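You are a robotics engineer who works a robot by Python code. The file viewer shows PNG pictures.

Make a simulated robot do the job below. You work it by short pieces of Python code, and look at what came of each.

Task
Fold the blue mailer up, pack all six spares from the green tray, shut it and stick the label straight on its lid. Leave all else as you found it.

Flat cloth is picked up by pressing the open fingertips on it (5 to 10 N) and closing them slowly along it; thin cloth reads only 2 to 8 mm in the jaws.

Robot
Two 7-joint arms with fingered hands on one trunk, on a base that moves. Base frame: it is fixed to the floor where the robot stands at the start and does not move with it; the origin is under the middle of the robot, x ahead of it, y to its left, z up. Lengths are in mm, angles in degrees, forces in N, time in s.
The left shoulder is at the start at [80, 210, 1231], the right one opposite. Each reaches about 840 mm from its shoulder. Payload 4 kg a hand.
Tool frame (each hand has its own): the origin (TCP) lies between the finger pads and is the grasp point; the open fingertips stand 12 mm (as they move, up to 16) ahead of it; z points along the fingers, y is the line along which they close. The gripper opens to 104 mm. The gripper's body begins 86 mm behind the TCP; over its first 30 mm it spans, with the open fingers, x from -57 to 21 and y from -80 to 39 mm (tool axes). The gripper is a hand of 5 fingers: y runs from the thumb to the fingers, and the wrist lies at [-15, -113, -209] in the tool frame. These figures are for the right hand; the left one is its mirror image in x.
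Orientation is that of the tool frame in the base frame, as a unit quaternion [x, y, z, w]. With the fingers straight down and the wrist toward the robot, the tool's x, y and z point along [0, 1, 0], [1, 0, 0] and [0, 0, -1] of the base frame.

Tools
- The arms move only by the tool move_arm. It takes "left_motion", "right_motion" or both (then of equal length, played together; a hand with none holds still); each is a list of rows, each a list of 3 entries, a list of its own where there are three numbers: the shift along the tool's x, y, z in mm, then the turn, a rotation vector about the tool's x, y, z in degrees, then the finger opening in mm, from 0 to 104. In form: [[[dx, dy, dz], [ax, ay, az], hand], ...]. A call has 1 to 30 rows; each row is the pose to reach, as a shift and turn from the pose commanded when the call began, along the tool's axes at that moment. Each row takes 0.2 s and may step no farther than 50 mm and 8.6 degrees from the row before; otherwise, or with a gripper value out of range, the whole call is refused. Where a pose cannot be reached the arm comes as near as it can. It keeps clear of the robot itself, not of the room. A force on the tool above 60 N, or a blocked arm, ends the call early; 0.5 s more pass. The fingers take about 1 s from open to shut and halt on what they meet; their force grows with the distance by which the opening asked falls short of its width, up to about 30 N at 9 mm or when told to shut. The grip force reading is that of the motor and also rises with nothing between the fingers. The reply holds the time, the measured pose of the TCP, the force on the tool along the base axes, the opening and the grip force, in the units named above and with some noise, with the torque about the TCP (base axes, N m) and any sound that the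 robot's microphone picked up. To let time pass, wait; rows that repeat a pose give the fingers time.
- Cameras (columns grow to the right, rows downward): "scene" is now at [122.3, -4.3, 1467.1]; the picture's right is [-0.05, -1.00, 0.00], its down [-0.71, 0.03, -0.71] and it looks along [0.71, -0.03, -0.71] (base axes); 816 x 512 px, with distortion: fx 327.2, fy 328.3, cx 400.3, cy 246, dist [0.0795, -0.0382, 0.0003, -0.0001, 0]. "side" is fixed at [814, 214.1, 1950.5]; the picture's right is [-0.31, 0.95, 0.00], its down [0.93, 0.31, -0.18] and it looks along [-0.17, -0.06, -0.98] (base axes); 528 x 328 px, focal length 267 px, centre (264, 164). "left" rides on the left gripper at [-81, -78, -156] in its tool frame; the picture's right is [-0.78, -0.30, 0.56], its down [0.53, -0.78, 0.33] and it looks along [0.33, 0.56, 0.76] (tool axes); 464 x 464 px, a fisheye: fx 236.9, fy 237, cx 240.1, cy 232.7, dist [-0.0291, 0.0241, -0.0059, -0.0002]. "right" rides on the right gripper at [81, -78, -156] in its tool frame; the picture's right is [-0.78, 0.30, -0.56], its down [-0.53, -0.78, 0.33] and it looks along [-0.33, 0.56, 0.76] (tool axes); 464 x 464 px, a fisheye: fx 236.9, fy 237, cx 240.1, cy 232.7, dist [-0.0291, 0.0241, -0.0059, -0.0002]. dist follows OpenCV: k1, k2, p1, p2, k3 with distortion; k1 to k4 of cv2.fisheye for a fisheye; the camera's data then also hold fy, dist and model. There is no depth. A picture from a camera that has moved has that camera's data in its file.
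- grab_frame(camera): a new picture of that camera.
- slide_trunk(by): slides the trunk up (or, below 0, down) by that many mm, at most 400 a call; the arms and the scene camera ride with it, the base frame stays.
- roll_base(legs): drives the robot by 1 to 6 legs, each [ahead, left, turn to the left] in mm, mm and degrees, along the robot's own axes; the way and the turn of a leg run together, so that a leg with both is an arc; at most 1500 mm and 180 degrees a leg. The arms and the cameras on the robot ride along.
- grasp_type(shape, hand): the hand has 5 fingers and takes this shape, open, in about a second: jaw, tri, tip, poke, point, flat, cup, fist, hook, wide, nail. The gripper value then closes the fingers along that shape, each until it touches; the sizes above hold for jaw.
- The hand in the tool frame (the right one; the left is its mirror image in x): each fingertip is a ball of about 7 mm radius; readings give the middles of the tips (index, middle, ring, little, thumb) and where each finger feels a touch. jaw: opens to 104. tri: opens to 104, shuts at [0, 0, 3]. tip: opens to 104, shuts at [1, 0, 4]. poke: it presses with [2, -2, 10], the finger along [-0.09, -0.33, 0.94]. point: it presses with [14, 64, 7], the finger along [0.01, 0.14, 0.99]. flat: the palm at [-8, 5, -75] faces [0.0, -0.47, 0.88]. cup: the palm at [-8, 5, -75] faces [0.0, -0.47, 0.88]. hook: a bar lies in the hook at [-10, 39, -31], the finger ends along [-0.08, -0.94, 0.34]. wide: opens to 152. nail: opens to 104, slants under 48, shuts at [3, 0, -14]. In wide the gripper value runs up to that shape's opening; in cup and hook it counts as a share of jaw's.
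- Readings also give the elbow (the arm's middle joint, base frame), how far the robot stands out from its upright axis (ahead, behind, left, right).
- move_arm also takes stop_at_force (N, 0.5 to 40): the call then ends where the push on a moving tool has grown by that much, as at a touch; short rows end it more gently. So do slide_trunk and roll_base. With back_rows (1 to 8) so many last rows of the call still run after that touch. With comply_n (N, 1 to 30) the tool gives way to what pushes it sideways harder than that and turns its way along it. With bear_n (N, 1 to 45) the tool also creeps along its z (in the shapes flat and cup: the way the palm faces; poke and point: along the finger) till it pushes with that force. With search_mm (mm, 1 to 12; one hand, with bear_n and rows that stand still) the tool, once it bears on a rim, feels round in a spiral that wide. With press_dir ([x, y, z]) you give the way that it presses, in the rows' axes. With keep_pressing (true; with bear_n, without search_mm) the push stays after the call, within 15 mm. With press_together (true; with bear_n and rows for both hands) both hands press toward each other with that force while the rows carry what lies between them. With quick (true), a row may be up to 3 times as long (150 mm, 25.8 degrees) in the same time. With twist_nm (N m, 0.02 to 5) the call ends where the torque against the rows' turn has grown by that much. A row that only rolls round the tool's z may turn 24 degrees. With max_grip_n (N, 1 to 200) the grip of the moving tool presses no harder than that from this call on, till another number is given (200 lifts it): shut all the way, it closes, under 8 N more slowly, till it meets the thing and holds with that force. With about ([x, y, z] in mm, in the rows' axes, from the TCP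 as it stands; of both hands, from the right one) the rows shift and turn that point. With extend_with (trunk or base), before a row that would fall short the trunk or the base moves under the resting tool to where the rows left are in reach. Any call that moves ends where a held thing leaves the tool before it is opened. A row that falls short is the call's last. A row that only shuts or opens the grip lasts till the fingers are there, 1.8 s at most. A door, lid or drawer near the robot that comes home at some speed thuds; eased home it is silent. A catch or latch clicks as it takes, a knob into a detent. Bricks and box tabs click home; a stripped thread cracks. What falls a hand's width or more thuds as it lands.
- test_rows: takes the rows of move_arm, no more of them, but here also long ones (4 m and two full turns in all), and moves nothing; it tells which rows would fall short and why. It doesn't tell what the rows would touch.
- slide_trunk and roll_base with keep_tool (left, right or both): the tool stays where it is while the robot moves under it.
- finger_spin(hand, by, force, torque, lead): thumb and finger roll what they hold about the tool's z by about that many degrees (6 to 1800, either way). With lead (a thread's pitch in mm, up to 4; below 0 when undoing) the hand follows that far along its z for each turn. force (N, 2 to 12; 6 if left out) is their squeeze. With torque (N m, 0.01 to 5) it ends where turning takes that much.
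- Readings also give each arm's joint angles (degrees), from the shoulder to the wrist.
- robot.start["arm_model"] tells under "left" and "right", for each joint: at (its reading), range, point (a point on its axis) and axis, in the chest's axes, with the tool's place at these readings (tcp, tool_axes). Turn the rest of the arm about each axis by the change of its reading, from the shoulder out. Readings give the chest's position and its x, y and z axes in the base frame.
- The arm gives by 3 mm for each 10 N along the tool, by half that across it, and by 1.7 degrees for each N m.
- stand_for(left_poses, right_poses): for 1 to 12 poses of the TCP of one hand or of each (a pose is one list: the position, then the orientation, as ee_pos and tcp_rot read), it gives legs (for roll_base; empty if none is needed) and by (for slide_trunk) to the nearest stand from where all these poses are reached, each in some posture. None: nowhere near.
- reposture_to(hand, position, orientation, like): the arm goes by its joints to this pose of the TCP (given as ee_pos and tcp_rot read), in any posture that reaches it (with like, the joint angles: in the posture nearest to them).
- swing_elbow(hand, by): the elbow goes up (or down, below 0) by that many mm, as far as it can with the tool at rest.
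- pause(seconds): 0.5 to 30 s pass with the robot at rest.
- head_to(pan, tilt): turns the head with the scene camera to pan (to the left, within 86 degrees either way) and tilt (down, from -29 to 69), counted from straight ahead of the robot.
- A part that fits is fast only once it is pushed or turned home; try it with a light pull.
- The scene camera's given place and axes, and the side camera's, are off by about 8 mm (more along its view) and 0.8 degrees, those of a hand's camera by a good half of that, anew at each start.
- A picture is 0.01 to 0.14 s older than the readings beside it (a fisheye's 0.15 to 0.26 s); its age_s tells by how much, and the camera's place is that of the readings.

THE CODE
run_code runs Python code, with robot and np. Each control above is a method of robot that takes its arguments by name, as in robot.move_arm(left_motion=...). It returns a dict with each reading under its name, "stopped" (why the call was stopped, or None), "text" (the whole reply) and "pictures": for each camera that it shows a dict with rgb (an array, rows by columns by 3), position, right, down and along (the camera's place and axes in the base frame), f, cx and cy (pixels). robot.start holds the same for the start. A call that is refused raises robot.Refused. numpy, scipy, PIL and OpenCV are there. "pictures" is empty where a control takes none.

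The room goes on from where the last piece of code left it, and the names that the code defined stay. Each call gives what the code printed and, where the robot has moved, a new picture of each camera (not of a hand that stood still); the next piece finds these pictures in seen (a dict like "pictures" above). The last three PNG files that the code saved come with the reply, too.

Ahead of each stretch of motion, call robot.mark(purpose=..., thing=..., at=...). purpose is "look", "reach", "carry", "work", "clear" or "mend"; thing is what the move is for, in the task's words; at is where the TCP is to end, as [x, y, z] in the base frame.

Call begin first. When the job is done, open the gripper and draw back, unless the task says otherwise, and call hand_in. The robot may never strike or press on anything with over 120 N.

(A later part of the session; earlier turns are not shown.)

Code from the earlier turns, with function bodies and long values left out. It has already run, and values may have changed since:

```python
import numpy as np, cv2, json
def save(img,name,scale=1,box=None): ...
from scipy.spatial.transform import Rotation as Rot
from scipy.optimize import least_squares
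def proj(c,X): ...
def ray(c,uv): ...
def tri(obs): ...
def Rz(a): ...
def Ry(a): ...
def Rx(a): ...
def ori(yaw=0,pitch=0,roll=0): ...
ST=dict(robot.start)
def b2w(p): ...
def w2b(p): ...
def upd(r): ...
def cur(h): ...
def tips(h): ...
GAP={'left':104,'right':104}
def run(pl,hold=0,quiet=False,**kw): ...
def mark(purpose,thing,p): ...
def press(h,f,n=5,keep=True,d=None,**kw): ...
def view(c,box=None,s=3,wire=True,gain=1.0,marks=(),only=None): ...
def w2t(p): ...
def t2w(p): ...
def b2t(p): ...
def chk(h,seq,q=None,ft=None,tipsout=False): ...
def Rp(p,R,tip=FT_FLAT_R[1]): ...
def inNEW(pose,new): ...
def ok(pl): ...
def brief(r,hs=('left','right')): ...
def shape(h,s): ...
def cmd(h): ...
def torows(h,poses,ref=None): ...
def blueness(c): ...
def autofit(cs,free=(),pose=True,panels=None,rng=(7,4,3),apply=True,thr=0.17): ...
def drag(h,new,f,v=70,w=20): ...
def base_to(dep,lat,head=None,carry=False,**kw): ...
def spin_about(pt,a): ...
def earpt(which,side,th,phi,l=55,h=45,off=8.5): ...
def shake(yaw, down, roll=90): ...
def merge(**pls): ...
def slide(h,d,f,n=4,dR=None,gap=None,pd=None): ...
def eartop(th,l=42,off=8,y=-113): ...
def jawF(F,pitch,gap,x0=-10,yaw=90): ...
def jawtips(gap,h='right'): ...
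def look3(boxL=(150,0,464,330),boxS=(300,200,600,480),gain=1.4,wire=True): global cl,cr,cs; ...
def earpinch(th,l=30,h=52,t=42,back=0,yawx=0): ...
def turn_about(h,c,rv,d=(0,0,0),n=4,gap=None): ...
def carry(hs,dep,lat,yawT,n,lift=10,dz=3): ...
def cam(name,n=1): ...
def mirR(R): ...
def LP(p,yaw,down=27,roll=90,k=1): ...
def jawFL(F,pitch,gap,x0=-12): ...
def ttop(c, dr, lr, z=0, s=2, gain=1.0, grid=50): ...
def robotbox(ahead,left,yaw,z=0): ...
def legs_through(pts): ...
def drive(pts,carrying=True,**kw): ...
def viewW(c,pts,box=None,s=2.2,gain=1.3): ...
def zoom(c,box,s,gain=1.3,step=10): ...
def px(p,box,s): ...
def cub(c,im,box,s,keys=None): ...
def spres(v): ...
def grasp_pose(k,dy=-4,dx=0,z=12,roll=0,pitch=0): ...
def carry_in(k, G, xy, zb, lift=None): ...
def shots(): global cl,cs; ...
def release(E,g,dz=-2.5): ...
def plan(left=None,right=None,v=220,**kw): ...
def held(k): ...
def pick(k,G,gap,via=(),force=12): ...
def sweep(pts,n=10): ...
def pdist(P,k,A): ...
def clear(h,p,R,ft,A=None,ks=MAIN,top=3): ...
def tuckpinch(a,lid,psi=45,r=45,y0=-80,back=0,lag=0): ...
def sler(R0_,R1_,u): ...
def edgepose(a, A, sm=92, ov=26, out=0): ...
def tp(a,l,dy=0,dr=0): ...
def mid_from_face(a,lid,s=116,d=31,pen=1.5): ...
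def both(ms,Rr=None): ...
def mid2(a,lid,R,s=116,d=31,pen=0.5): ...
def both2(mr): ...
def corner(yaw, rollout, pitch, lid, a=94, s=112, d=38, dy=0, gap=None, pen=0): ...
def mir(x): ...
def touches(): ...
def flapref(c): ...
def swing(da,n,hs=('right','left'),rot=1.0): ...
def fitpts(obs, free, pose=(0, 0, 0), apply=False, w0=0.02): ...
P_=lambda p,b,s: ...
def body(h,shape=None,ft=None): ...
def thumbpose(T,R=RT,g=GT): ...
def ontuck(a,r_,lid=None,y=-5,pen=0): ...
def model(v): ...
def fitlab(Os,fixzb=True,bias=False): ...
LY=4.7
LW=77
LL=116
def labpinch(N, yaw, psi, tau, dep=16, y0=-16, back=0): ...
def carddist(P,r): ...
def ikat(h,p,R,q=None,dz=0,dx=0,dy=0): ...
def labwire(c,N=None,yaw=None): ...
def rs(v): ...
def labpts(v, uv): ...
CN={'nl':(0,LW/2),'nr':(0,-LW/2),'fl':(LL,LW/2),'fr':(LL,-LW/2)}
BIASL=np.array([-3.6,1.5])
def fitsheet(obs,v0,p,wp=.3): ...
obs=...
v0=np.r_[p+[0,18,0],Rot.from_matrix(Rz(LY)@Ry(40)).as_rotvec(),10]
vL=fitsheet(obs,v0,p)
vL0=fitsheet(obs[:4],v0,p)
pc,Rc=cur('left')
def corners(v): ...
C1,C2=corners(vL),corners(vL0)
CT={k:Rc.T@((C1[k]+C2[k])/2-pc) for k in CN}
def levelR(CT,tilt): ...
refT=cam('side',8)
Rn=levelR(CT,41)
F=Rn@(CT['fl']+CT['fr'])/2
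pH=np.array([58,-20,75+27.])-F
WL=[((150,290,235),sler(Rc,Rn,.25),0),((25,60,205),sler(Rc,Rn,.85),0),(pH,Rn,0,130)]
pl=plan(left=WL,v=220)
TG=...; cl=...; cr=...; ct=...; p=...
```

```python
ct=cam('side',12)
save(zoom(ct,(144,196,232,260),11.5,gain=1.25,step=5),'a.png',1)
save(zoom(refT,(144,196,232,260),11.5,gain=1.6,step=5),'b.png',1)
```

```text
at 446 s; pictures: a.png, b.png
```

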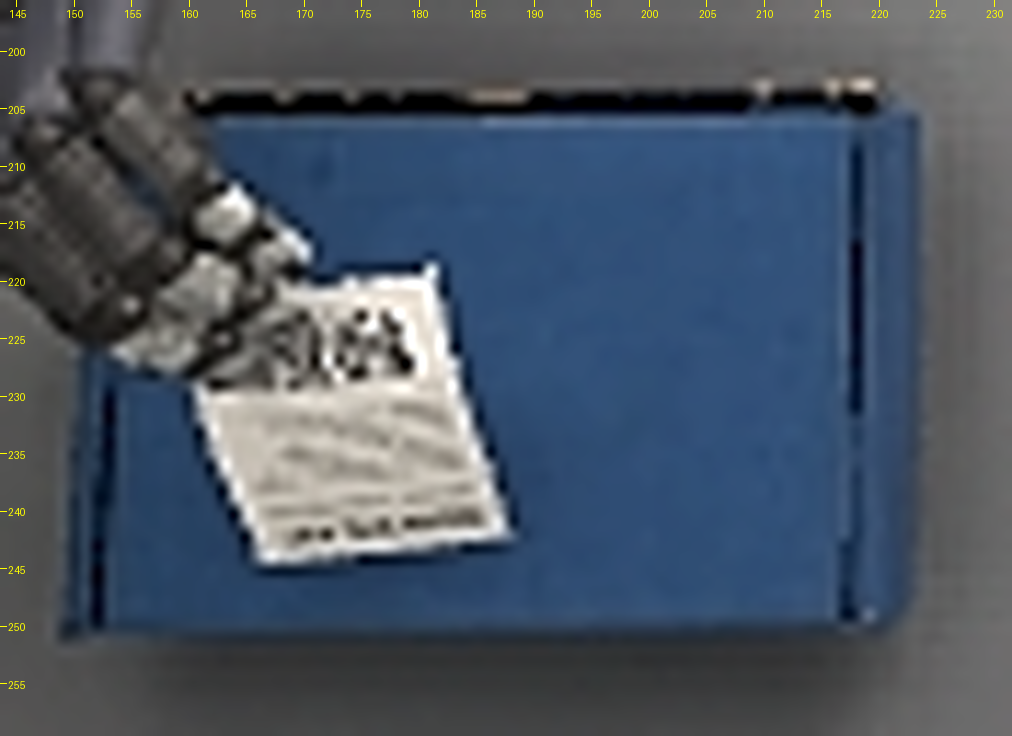

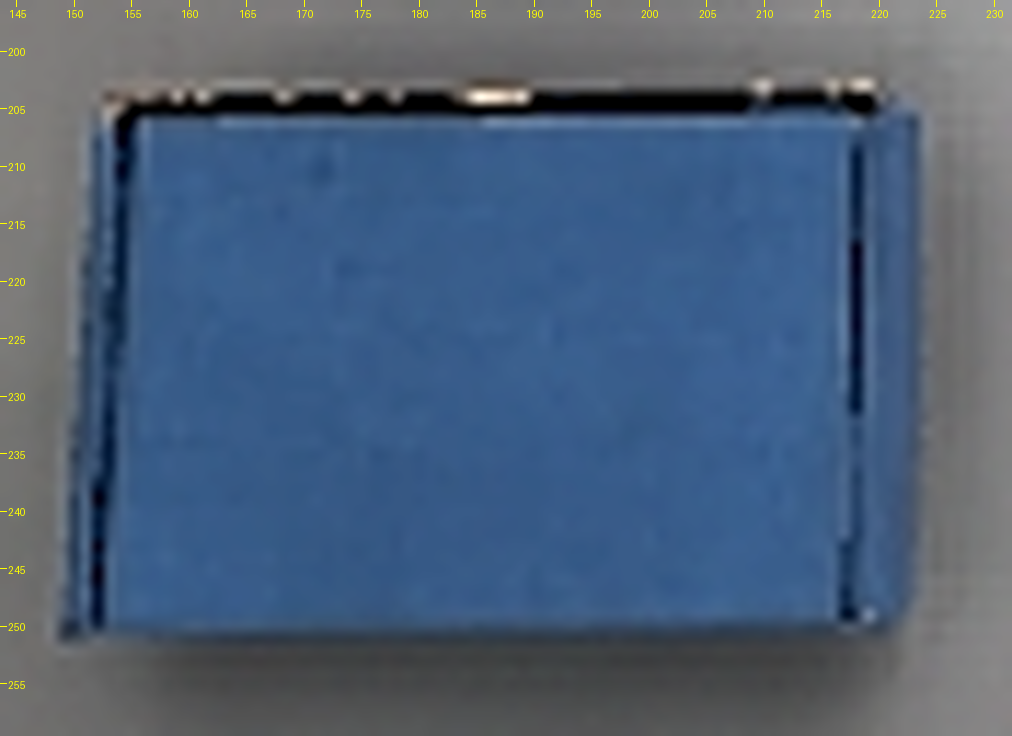

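```python
def adj(c,v):
    c2=dict(c); Q=Rot.from_rotvec(np.radians(v[3:])).as_matrix(); c2['position']=np.array(c['position'])+v[:3]
    for k in ('right','down','along'): c2[k]=Q@np.array(c[k])
    return c2
def calib(c,obs,sp=5,sr=.7):
    def rs(v):
        c2=adj(c,v); o=[]
        for u,E in obs:
            E=np.atleast_2d(np.array(E,float)); u=np.array(u,float)
            if len(E)==1: o+=list(proj(c2,b2w(E[0])[None])[0]-u)
            else:
                U=proj(c2,np.array([b2w(x) for x in np.linspace(E[0],E[1],80)])); i=min(np.linalg.norm(U-u,axis=1).argmin(),78); t=U[i+1]-U[i]; t/=np.linalg.norm(t); o.append(t[0]*(u[1]-U[i][1])-t[1]*(u[0]-U[i][0]))
        return np.r_[np.array(o)/.5,v[:3]/sp,v[3:]/sr]
    s=least_squares(rs,np.zeros(6),loss='soft_l1',f_scale=2); print('calib',s.x.round(1),(s.fun[:-6]*.5).round(1)); return s.x
EB=[(82,-128,75.5),(82,128,75.5)]; GL=[(-80,117.5,74.5),(82,117.5,74.5)]; GR=[(-80,-117.5,74.5),(82,-117.5,74.5)]; EF=[(-78,-112,73),(-78,112,73)]
OL=[(-81,129,75.5),(82,129,75.5)]; IL=[(-81,119,76),(82,119,76)]
vT=calib(ct,[((165,250.4),EB),((210,250.0),EB),((218.1,210),GL),((218,228),GL),((217.3,248),GL),((154.4,210),GR),((153.3,228),GR),((152,248),GR),((170,205.7),EF),((205,205.5),EF)],sp=10,sr=1)
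q=lambda p:P_(p,(200,200),4.2)
vLc=calib(cl,[(q((740,170)),EB),(q((620,390)),EB),(q((520,530)),EB),(q((820,40)),GR),(q((845,200)),GR),(q((878,510)),GR),(q((462,605)),(82,129,75.5)),(q((340,835)),OL),(q((915,472)),(-81,-128,75.5))])
q2=lambda p:P_(p,(20,130),4.2)
vRc=calib(cr,[(q2((697,388)),(82,129,75.5)),(q2((537,862)),(82,-129,75.5)),(q2((145,515)),GR),(q2((535,828)),GR),(q2((612,620)),EB),(q2((62,603)),(-82,-129,0)),(q2((425,885)),(82,-129,0))])
cT,cL,cR=adj(ct,vT),adj(cl,vLc),adj(cr,vRc)
CW={}
for k,ob in (('fr',[(cT,np.array([166.0,244.9])),(cL,q((606,235))),(cR,q2((582,625)))]),('fl',[(cT,np.array([188.3,242.4])),(cL,q((493,466)))]),('nl',[(cT,np.array([181.3,218.7])),(cL,q((78,512)))])):
    X,e=tri(ob); CW[k]=w2b(X); print(k,CW[k].round(1),np.round(e,1))
d=CW['fl']-CW['fr']; print('width',np.linalg.norm(d).round(1),'yaw',np.degrees(np.arctan2(-d[0],d[1])).round(1),'roll',np.degrees(np.arctan2(d[2],d[1])).round(1),'left edge',(CW['fl']-CW['nl']).round(1),np.linalg.norm(CW['fl']-CW['nl']).round(1))
print('TCP',cur('left')[0]); print([proj(cL,b2w(t)[None])[0].round(1) for t in tips('left')[[0,4]]],q((205,325)))
```

```text
calib [  3.3  -6.2 -13.8   0.2  -0.1   0.4] [-0.1 -0.  -0.1 -0.4 -0.1  0.2  0.2  0.2 -0.   0.2]
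calib [-3.3 -8.3  4.8 -0.2 -0.1  1.3] [ 0.6 -1.1 -0.2 -0.1 -0.2  3.5 -0.2  0.3 -0.6  1.  -0.1]
calib [ 1.5  2.6  2.1 -0.3 -0.4  0.5] [ 0.2  0.1  0.  -0.2  0.4  0.4 -0.4 -0.4  1.9 -1.  -0.2]
fr [ 56.8 -57.1 102.2] [1.  1.5 1.7]
fl [50.6 20.7 99.6] [0.7 2. ]
nl [-33.2  16.1 181.3] [0.7 2.3]
width 78.1 yaw 4.5 roll -1.9 left edge [ 83.8   4.6 -81.8] 117.2
TCP [-16.4 -44.3 168.3]
[array([256.4, 263.6]), array([255.1, 280.5])] [248.4 277. ]
at 446 s; pictures: none, as the robot has not moved
```

```python
pc,Rc=cur('left'); Fc=(CW['fl']+CW['fr'])/2; Q=Rx(1.9)@Rz(-4.5); Ft=np.array([59.5,-20,76.])
rel=Q@(pc-Fc); R2=Q@Rc; print(rel)
W=[(Ft+[0,0,14]+rel,R2,0,60),(Ft+rel,R2,0,50),(Ft+[-81,rel[1],54],R2,0,55),(Ft+[-88,rel[1],41],R2,0,55)]
pl=plan(left=W,v=60,w=20,smooth=0.1); print(ok(pl),[p.round(0).tolist() for p,_,_ in pl['left']])
print(clear('left',*pl['left'][-1][:2],jawtips(22,'left'),top=4))
mark('carry','label',W[-1][0])
r=run(pl,hold=2)
cl=cam('left',5); cs=cam('scene',4); ct=cam('side',10); cr=cam('right',4)
save(zoom(ct,(144,196,232,260),11.5,gain=1.25,step=5),'a.png',1)
save(viewW(adj(cr,vRc),TG,(20,130,260,370),4.2,1.5),'b.png',1)
save(viewW(cl,TG,(200,200,440,440),4.2,1.5),'c.png',1)
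```

```text
[-71.9 -22.8  66.7]
True [[-15.0, -44.0, 164.0], [-13.0, -43.0, 155.0], [-13.0, -43.0, 146.0], [-16.0, -43.0, 138.0], [-22.0, -43.0, 130.0], [-26.0, -43.0, 121.0], [-28.0, -43.0, 117.0]]
[(18, 'lid', 'thumb'), (19, 'front', 'thumbbase'), (19, 'tuck', 'thumbbase'), (29, 'table', 'cam')]
t 447.6 stopped: None
  left p [-29.2 -42.6 117.3] eul [-34.  49.  62.] F [ 0.4 -0.1 -0.4] ('meanF', array([0.1, 0.2, 0.3])) gap 0.3 grip 6.8 q [-85, 64, 111, 62, -40, 49, -67]
  | left_touch: [[-6.3, 1.1, 3.8], [10.1, 0.2, 3.1], -, -, [1.6, -0.3, 3.6]]
at 448 s; pictures: scene, left, side, a.png, b.png, c.png
```

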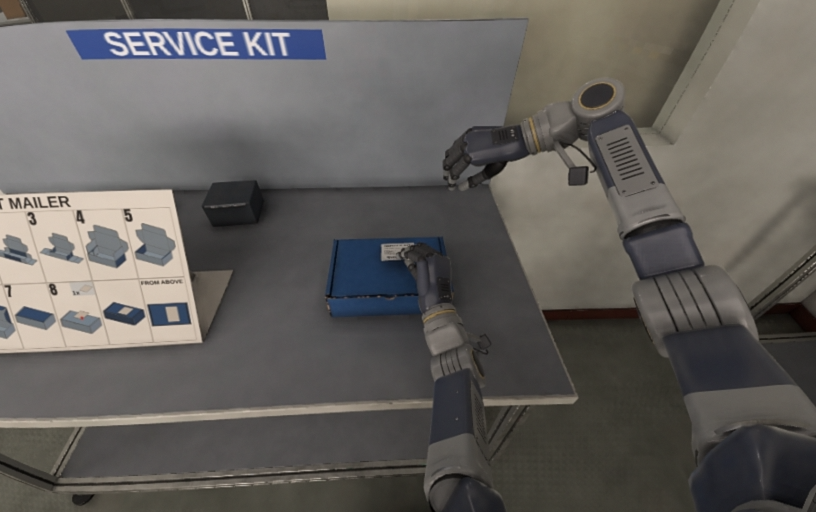

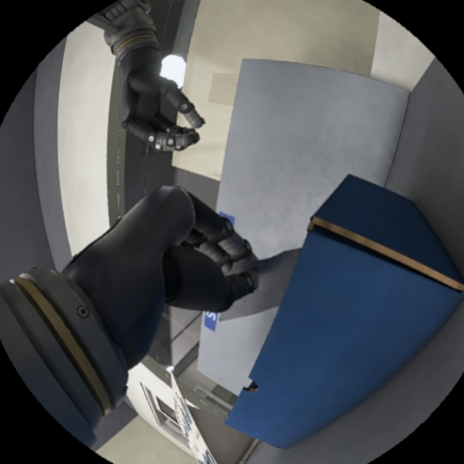

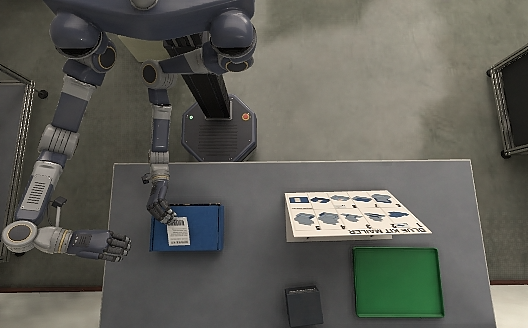

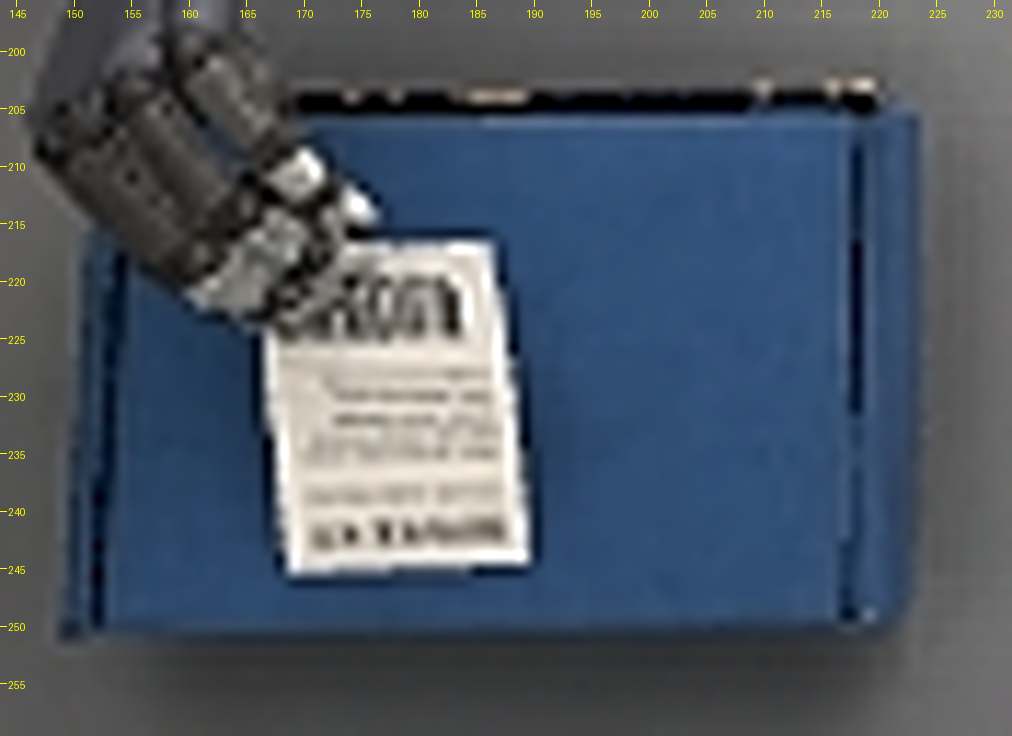

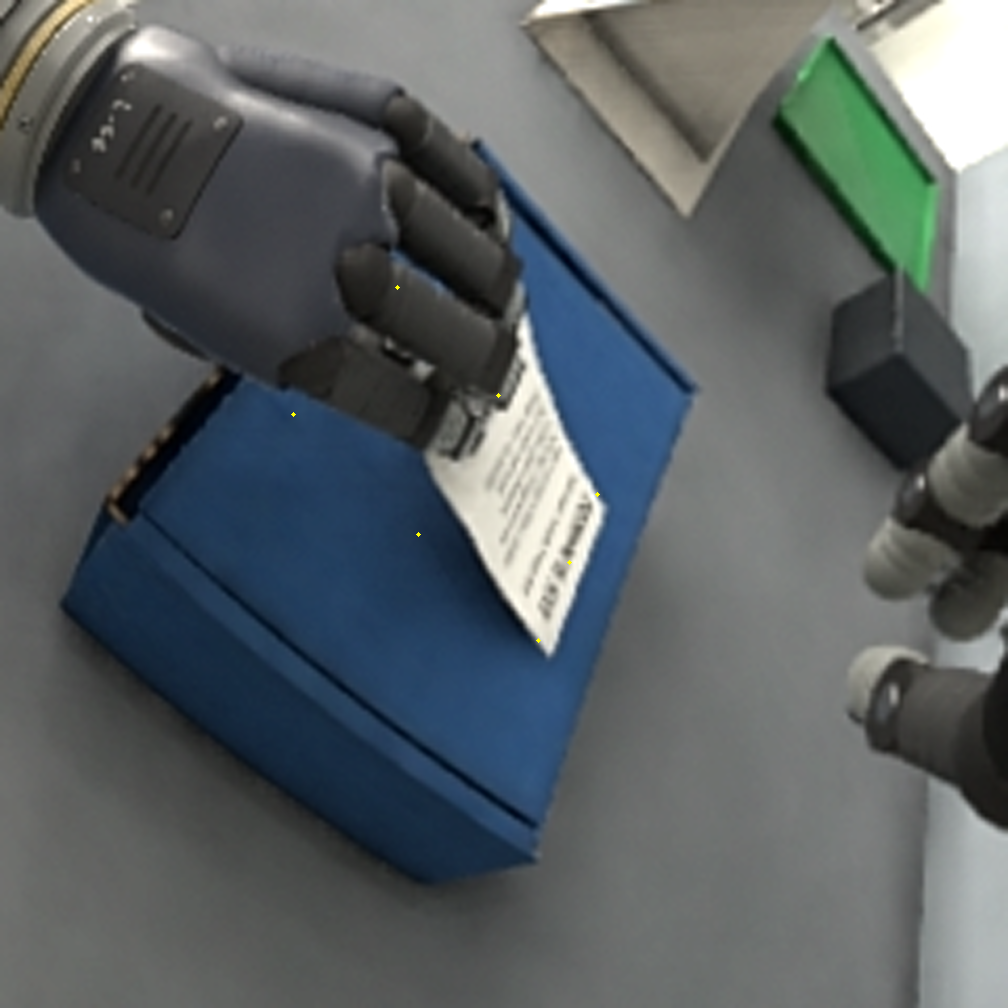

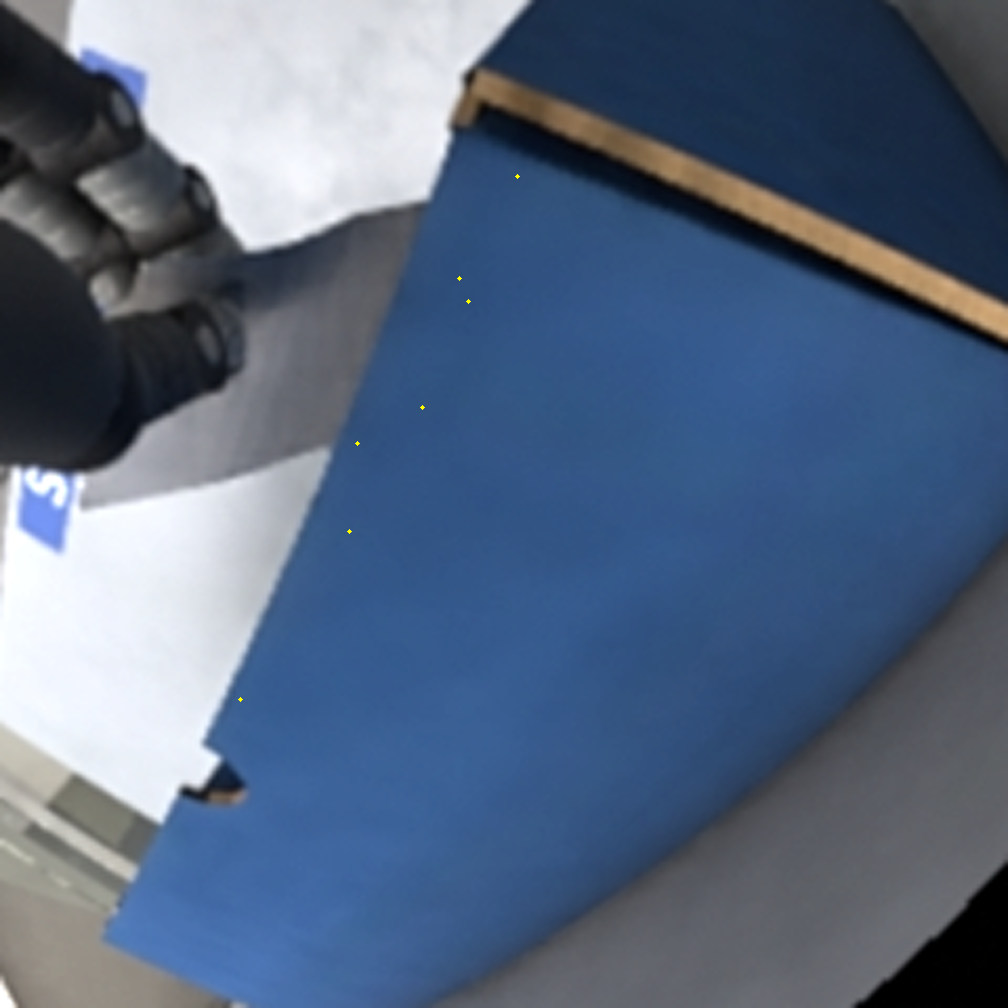

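```python
def onlid(c,u,z=75.5):
    d=ray(c,np.array(u,float)); o=np.array(c['position']); return w2b(o+d*((853.2+z-o[2])/d[2]))
def edgeyaw(a,b): d=b-a; return round(float(np.degrees(np.arctan2(-d[0],d[1]))),1)
cT,cR=adj(ct,vT),adj(cr,vRc)
a,b=onlid(cT,(168.6,245.5)),onlid(cT,(189.7,244.6)); print('side',a.round(1),b.round(1),edgeyaw(a,b),'box back edge',edgeyaw(onlid(cT,(165,250.4)),onlid(cT,(210,250.0))))
a,b=onlid(cR,q2((550,660))),onlid(cR,q2((606,507))); print('right',a.round(1),b.round(1),edgeyaw(a,b),'box back edge',edgeyaw(onlid(cR,q2((537,862))),onlid(cR,q2((697,388)))))
cs=cam('scene',8)
save(zoom(cs,(365,230,455,280),11,gain=1.2,step=5),'a.png',1)
# sub-pixel edges in the scene picture
g=cs['rgb'].astype(float)
def subrow(img,x,y0,y1,rising=True):
    pr=img[y0:y1,x]; m=(pr[:2].mean()+pr[-2:].mean())/2; j=np.argmax(pr>m) if rising else np.argmax(pr<m); return y0+j-1+(m-pr[j-1])/(pr[j]-pr[j-1])
Bn=blueness(cs); xs=np.arange(340,440); ys=[subrow(Bn,x,233,242) for x in xs]; P=np.array([onlid(cs,(x,y)) for x,y in zip(xs,ys)]); k=np.polyfit(P[:,1],P[:,0],1); print('scene box edge yaw',np.degrees(-np.arctan(k[0])).round(2),k[1])
xs=np.arange(383,408); ys=[subrow(g[...,0],x,240,246) for x in xs]; P=np.array([onlid(cs,(x,y)) for x,y in zip(xs,ys)]); k=np.polyfit(P[:,1],P[:,0],1); print('scene label edge yaw',np.degrees(-np.arctan(k[0])).round(2),k[1],np.round(ys,1))
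```

```text
side [ 73.5 -71.7  75.5] [71.1  5.1 75.5] 1.8 box back edge -0.1
right [ 65.2 -62.6  75.5] [64.  16.3 75.5] 0.9 box back edge -0.1
scene box edge yaw -0.78 81.48973641763554
scene label edge yaw -0.28 64.51563043757707 [243.4 243.2 243.2 243.1 242.9 242.9 242.8 242.7 242.7 242.7 242.8 242.8 242.8 242.8 242.7 242.8 242.7 242.6 242.7 242.8 242.7 242.3 242.3 242.4 242.3]
at 448 s; pictures: a.png
```

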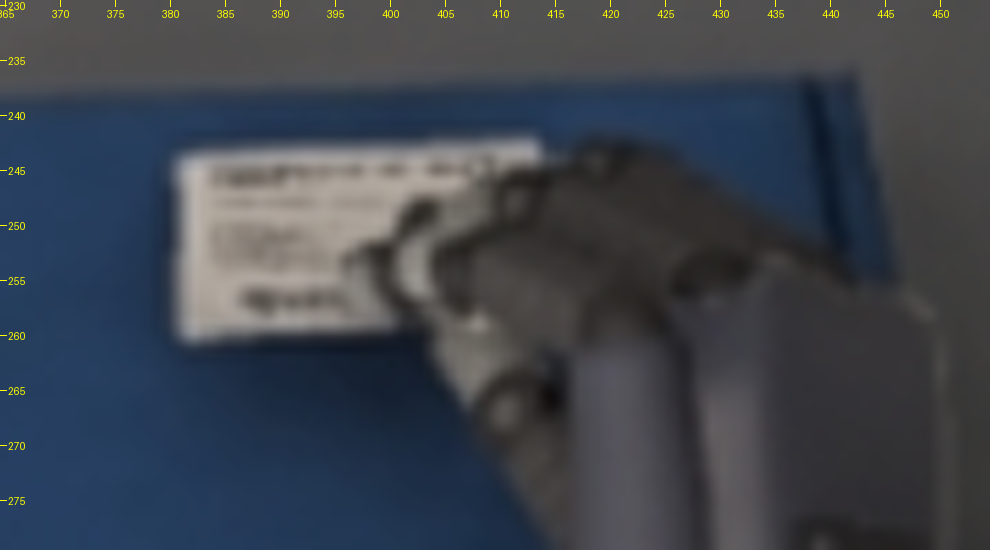

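```python
RP2=Ry(-14)@ori(85,16,0); GAP['right']=8.
ftr=jawtips(8); low=(ftr@RP2.T); print(low.round(1))
pT_=np.array([50,-28,88.5])-RP2@ftr[4]
pl=plan(right=[(pT_+[0,-18,45],RP2,8),(pT_,RP2,8,110)],v=200); print(ok(pl),len(pl['right']))
pL_,RL2=cur('left'); BL=body('left',ft=jawtips(22,'left'))
def handgap(pr,Rr,ft,pl_,Rl_,BL):
    return min((round(float(np.linalg.norm(pr+Rr@a-pl_-Rl_@b)-ra-rb)),na,nb) for a,ra,na in body('right',ft=ft) for b,rb,nb in BL)
print([handgap(p,R,ftr,pL_,RL2,BL) for p,R,g in pl['right']])
```

```text
[[ -4.6  12.1  -1.9]
 [ 11.8  10.7   2.1]
 [ 26.3   9.1  10. ]
 [ 37.7   5.9  25.7]
 [  0.6 -10.7  -6.2]]
True 7
[(105, 'index', 'index'), (80, 'index', 'index'), (57, 'index', 'index'), (48, 'index', 'index'), (35, 'thumbbase', 'index'), (25, 'thumbbase', 'index'), (20, 'thumbbase', 'index')]
at 448 s; pictures: scene, side
```

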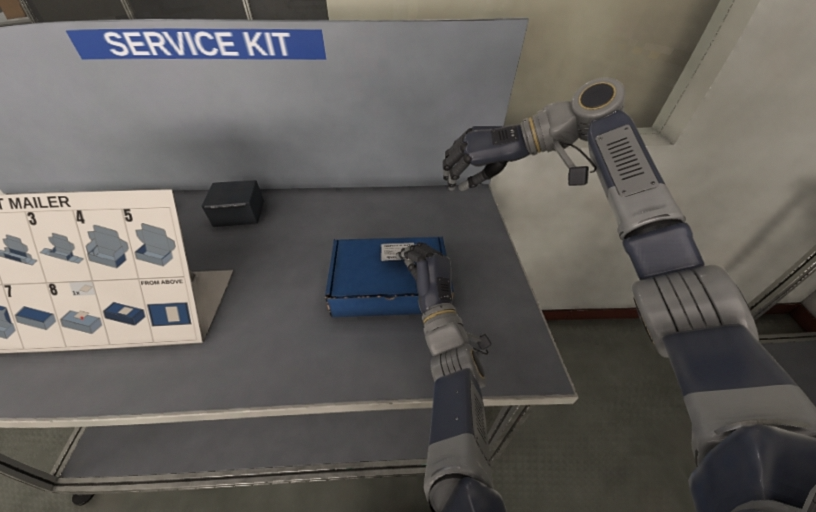

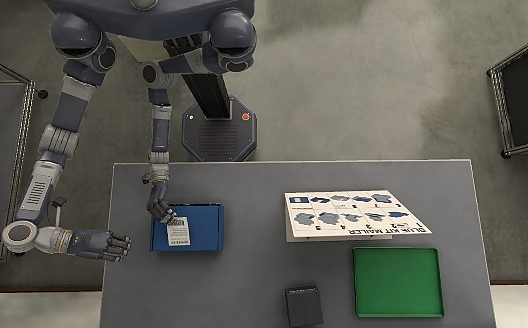

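```python
RP2=Ry(-9)@ori(85,14,0)
pT_=np.array([52,-28,88.5])-RP2@ftr[4]
pl=plan(right=[(pT_+[0,-18,45],RP2,8),(pT_,RP2,8,110)],v=200); print([handgap(p,R,ftr,pL_,RL2,BL) for p,R,g in pl['right']][-1])
if ok(pl):
    mark('work','label (press its far end on)',pT_-[0,0,5])
    r=run(pl,hold=0)
    r=press('right',6,n=6,keep=True,d=(0,0,-1))
    print(tips('right').round(1))
    cs=cam('scene',4); ct=cam('side',6); cr=cam('right',4)
    save(zoom(cs,(365,215,475,285),9,gain=1.2,step=5),'a.png',1)
    save(view(cr,(100,160,340,400),4.2,gain=1.5,wire=False),'b.png',1)
```

```text
(28, 'thumbbase', 'index')
t 450.3 stopped: None
  right p [ 52.2 -15.4  95.7] eul [87. 15. -9.] F [ 0.4 -0.   0.6]  gap 8.0 grip 0.0 q [8, 68, -46, 32, 91, -71, -84]
  | left_touch: [[-6.3, 1.7, 3.4], [10.1, -0.4, 2.6], -, -, [1.3, 0.0, 3.1]]
t 452.0 stopped: None
  right p [ 52.2 -16.7  90.3] eul [87. 15. -9.] F [-0.1 -1.4  7.1] ('meanF', array([ 0.2, -0.9,  3.7])) gap 7.6 grip 0.1 q [8, 67, -46, 32, 91, -71, -85]
  | left_touch: [[-6.2, 0.7, 3.7], [10.1, -0.8, 3.6], -, -, [0.4, -0.2, 2.5]]
  | right_still pressing with: 6
  | right_touch: [-, -, -, -, [3.7, -13.9, 11.6]]
[[ 46.7  -5.1  88.2]
 [ 63.8  -6.2  91.3]
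 [ 79.3  -7.1  97.8]
 [ 93.3 -10.3 112.3]
 [ 53.5 -26.2  84.3]]
at 452 s; pictures: scene, right, side, a.png, b.png
```

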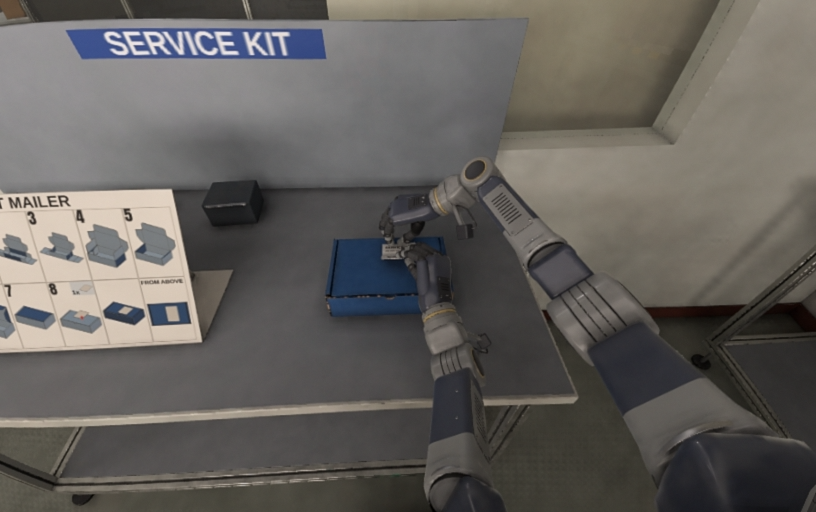

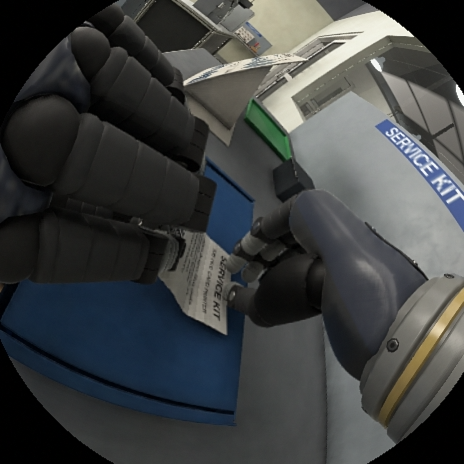

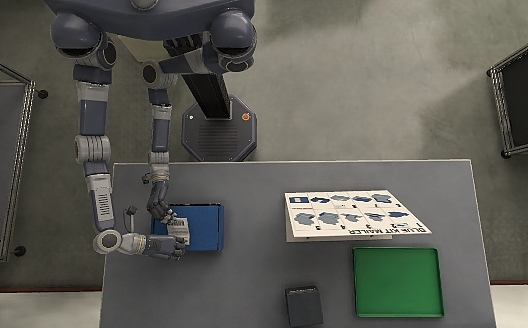

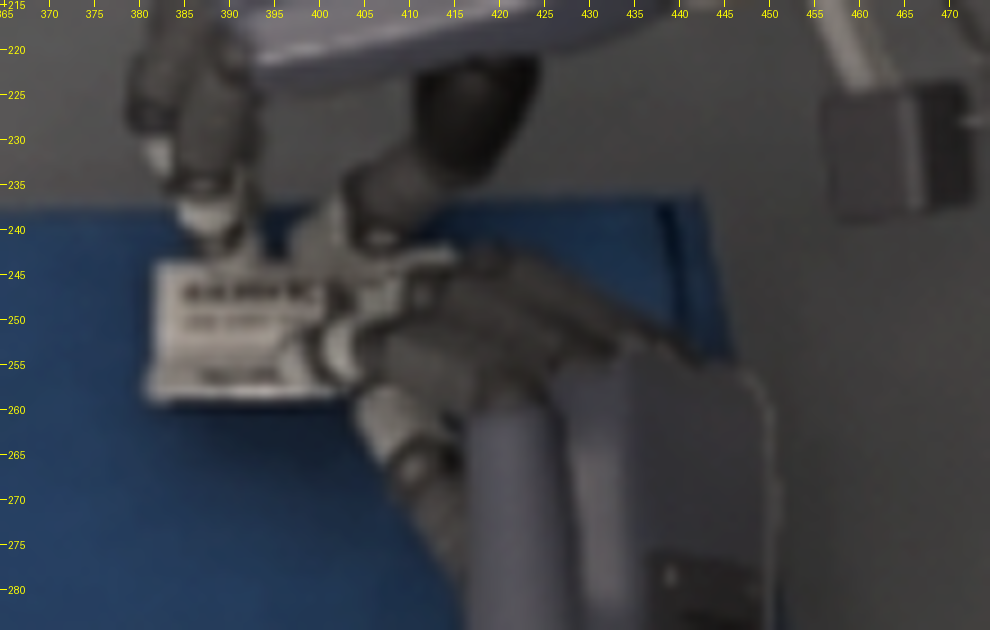

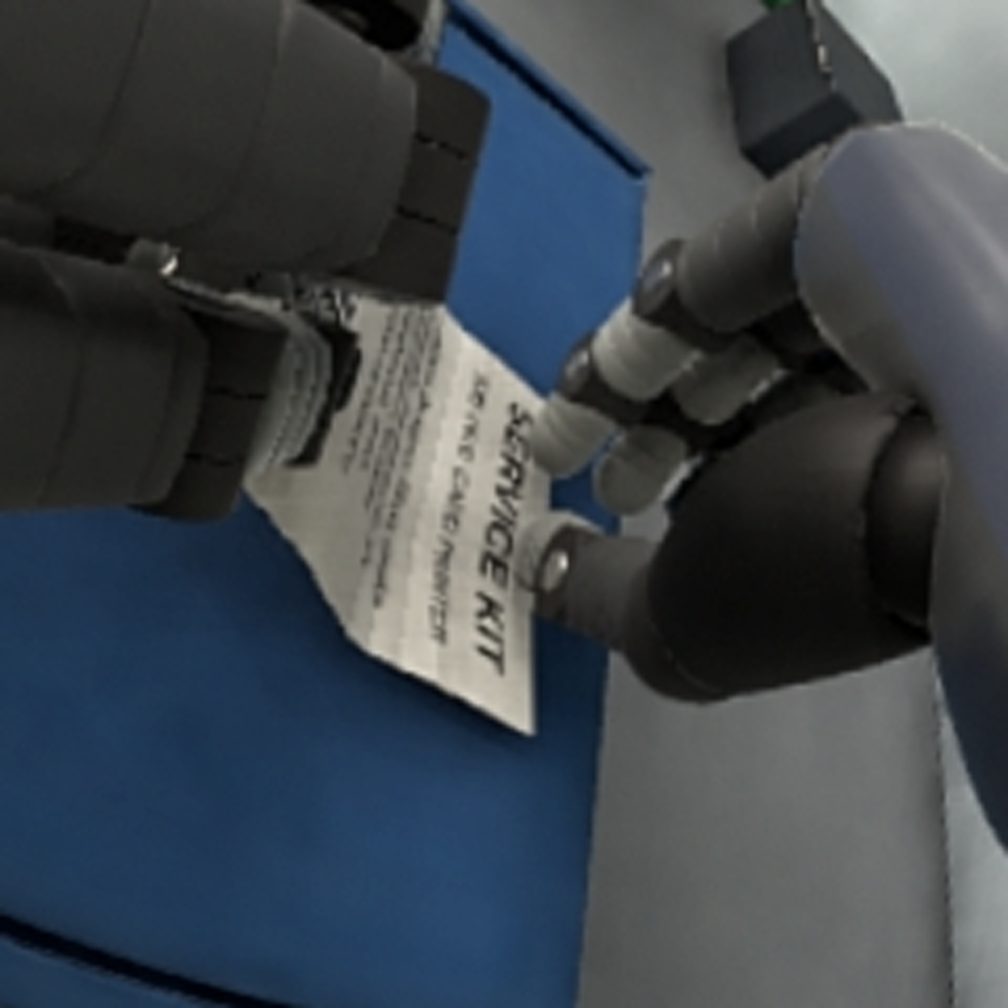

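```python
pc,Rc=cmd('left'); g0=GAP['left']; GAP['left']=24.
Rrest=Rz(-20)@Ry(18)@Rc
pL=plan(left=[(pc+[-48,-4,4],Rc,24,130),(pc+[-62,30,55],sler(Rc,Rrest,.2),30),((-130,200,215),Rrest,50)],v=220)['left']
GAP['left']=g0
pl={'left':[(pc+[0,0,2],Rc,24.)]*2+pL}; print(ok(pl),len(pl['left']))
pr,Rr=cur('right')
print([(clear('left',p,R,jawtips(g,'left'),top=1)[0][0],handgap(pr,Rr,ftr,p,R,body('left',ft=jawtips(g,'left')))[0]) for p,R,g in pl['left']])
mark('clear','label',pl['left'][-1][0])
r=run(pl,hold=0)
cs=cam('scene',4); ct=cam('side',6); cr=cam('right',4)
save(zoom(cs,(365,215,475,305),9,gain=1.2,step=5),'a.png',1)
save(view(cr,(40,130,300,400),3.8,gain=1.5,wire=False),'b.png',1)
print(w2b(ST['left_elbow']))
```

```text
True 12
[(19, 24), (19, 24), (18, 30), (23, 35), (38, 42), (62, 61), (79, 94), (89, 115), (100, 143), (118, 175), (140, 203), (153, 219)]
t 456.1 stopped: None
  left p [-131.1  198.8  217.7] eul [-46.  33.  51.] F [ 0.  -0.2  1.4]  gap 49.4 grip 0.1 q [-74, 70, 117, 135, -152, 74, 48]
  | right_still pressing with: 6
  | right_touch: [-, -, -, -, [4.3, -14.9, 12.5]]
[-467.4  -60.3  278. ]
at 456 s; pictures: scene, left, side, a.png, b.png
```

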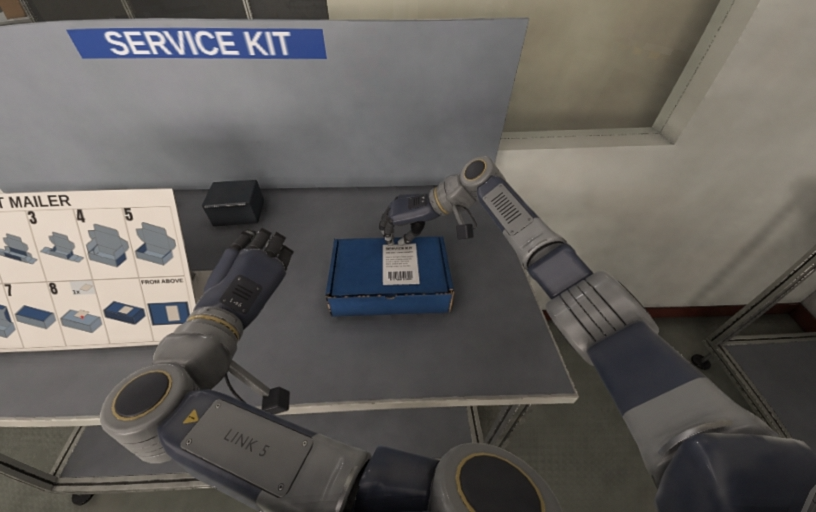

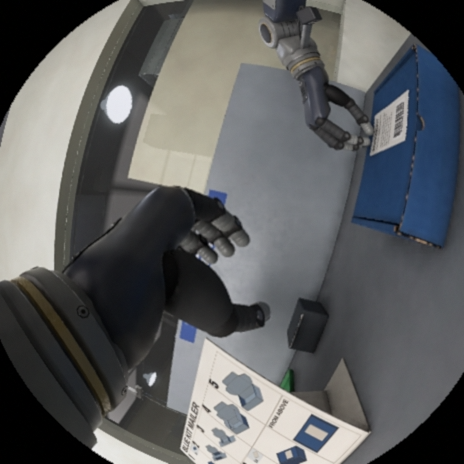

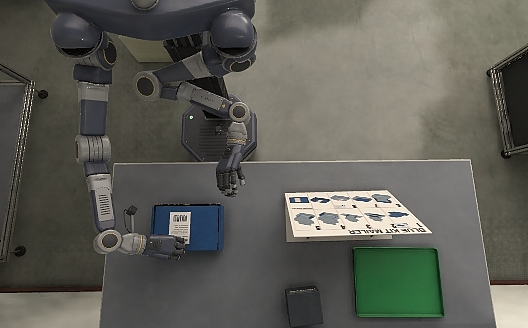

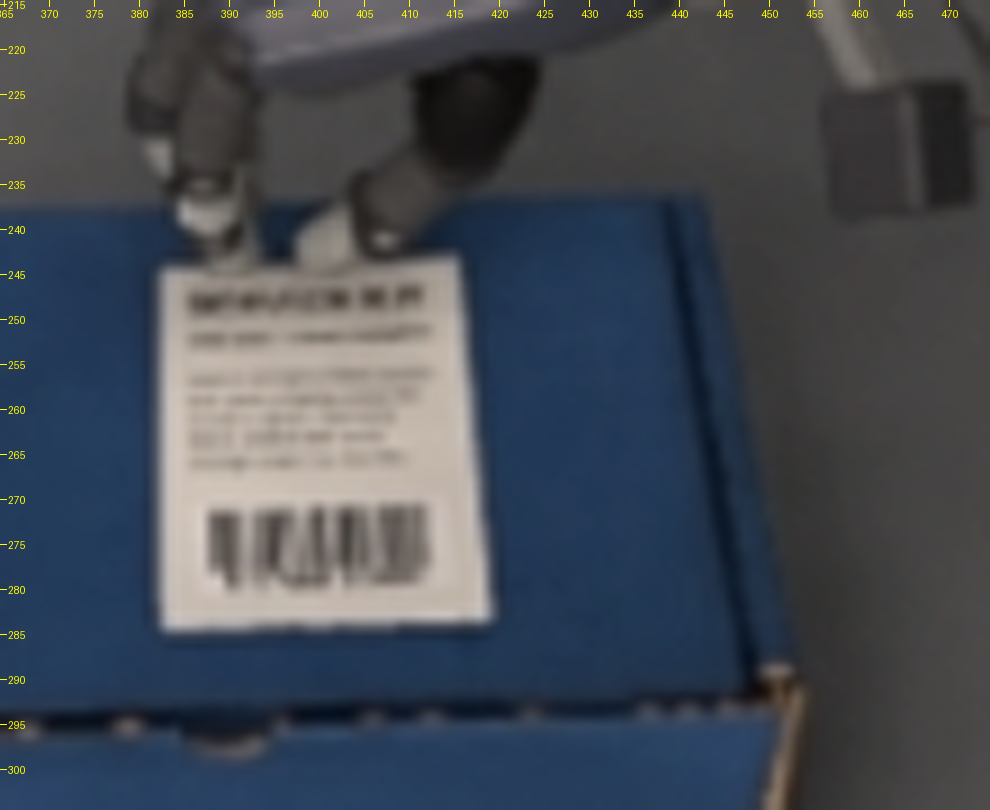

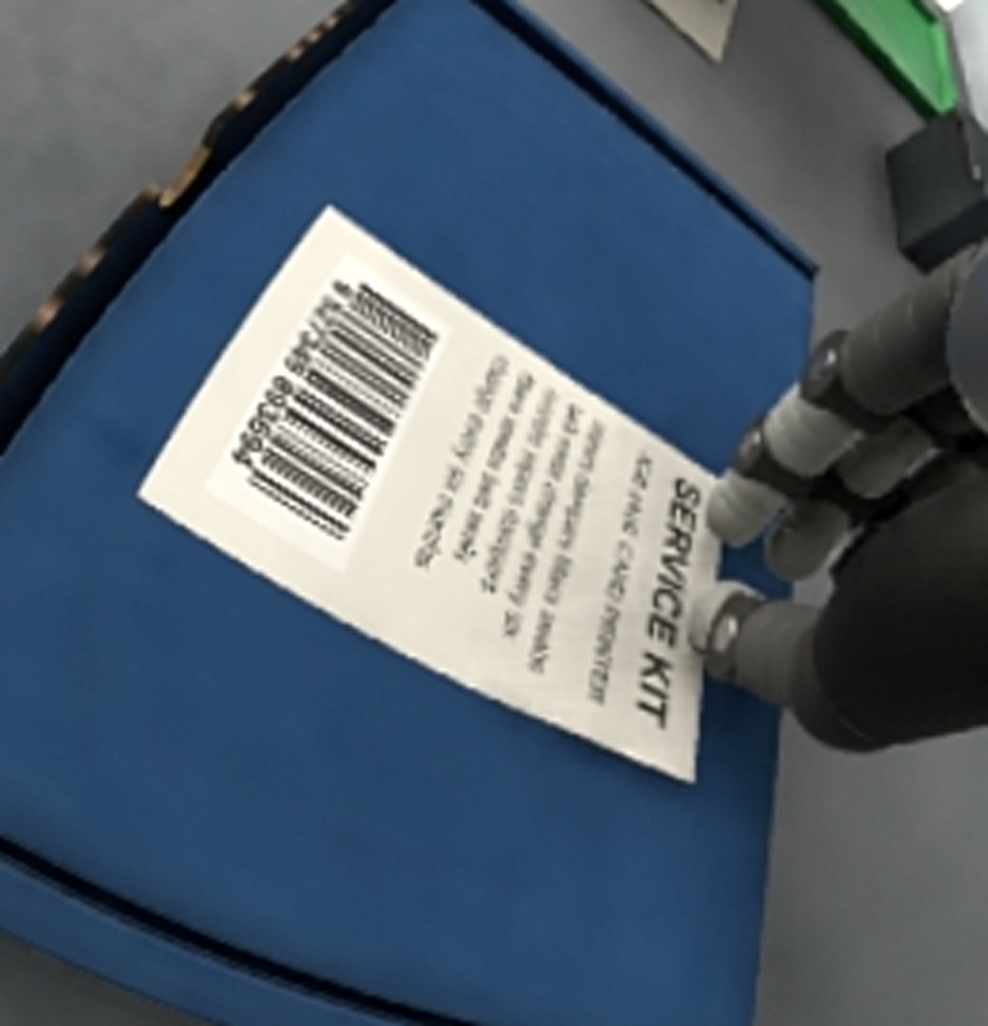

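```python
cs=cam('scene',6)
LC={k:onlid(cs,P_(u,(365,215),9),74.5) for k,u in dict(fl=(160,268),fr=(458,256),nr=(493,622),nl=(161,631)).items()}; print({k:v.round(0).tolist() for k,v in LC.items()})
RR2=Ry(0.5)@ori(74,2.5,0); print((ftr@RR2.T).round(1))
pc,Rc=cur('right'); T0=pc+Rc@ftr[4]; zc=T0[2]
def zig(pts,R0_,R1_,step=17,nrot=4):
    P=np.array(pts,float); L=np.r_[0,np.cumsum(np.linalg.norm(np.diff(P[:,:2],axis=0),axis=1))]; n=int(np.ceil(L[-1]/step)); rows=[]
    for i,s in enumerate(np.linspace(0,L[-1],n+1)[1:]):
        R=sler(R0_,R1_,min(1,(i+1)/nrot)); T=np.array([np.interp(s,L,P[:,j]) for j in range(3)]); rows.append((T-R@ftr[4],R,8.))
    return rows
zf=lambda x:zc-0.025*(54-x)
rows=zig([T0,(46,-58,zf(46)),(44,-12,zf(44)),(18,-10,zf(18)),(14,-58,zf(14))],Rc,RR2,nrot=3)
print([(p+R@ftr[4]).round(0).tolist() for p,R,g in rows],ok({'right':rows}))
```

```text
{'fl': [60.0, 24.0, 74.0], 'fr': [61.0, -54.0, 74.0], 'nr': [-60.0, -52.0, 74.0], 'nl': [-59.0, 25.0, 74.0]}
[[ -2.7  12.4  -3.4]
 [ 13.6   7.7  -3.6]
 [ 29.3   4.1   0.3]
 [ 44.2   1.   12.7]
 [ -3.3 -11.4  -3.4]]
[[48.0, -44.0, 85.0], [46.0, -56.0, 85.0], [45.0, -39.0, 85.0], [44.0, -22.0, 85.0], [37.0, -11.0, 85.0], [20.0, -10.0, 84.0], [17.0, -24.0, 84.0], [15.0, -41.0, 84.0], [14.0, -58.0, 84.0]] True
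at 456 s; pictures: scene, side
```

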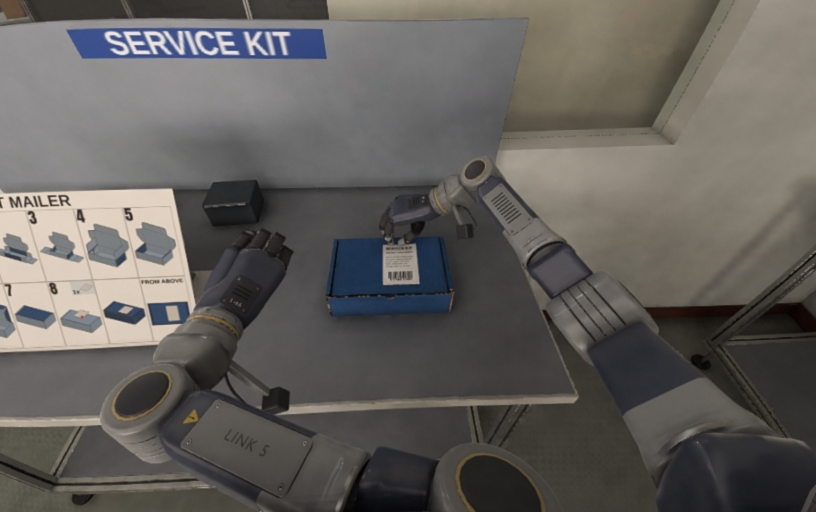

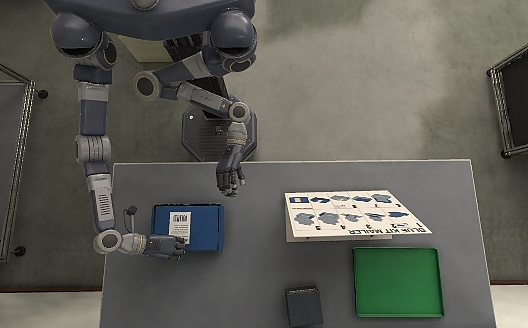

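```python
rows=zig([T0,(44,-56,zf(44)),(40,-8,zf(40)),(14,-8,zf(14)),(11,-56,zf(11))],Rc,RR2,step=16,nrot=3)
mark('work','label (rub it down)',(-50,-45,88))
def rub(rows,ref,f=6,keep=True):
    r=upd(robot.move_arm(right_motion=torows('right',rows,ref),bear_n=f,keep_pressing=keep,press_dir=(ref[1].T@np.array([0,0,-1.])).round(4).tolist())); brief(r,('right',)); return r
r=rub(rows,(pc,Rc))
print(tips('right').round(1))
cs=cam('scene',4); cr=cam('right',4); cl=cam('left',4)
save(zoom(cs,(365,215,475,305),9,gain=1.2,step=5),'a.png',1)
save(view(cr,(100,130,400,400),3.3,gain=1.5,wire=False),'b.png',1)
```

```text
t 458.6 stopped: None
  right p [ 14.2 -43.1  84.3] eul [74.  2.  0.] F [0.3 0.8 3. ]  gap 7.7 grip 0.1 q [14, 65, -52, 47, 78, -74, -56]
  | right_still pressing with: 6
  | right_touch: [-, -, -, -, [4.3, -13.8, 11.2]]
[[ 10.7 -31.2  80.9]
 [ 27.5 -35.4  81. ]
 [ 43.6 -38.6  84.7]
 [ 59.6 -42.4  96.8]
 [ 12.  -52.4  80. ]]
at 459 s; pictures: scene, right, side, a.png, b.png
```

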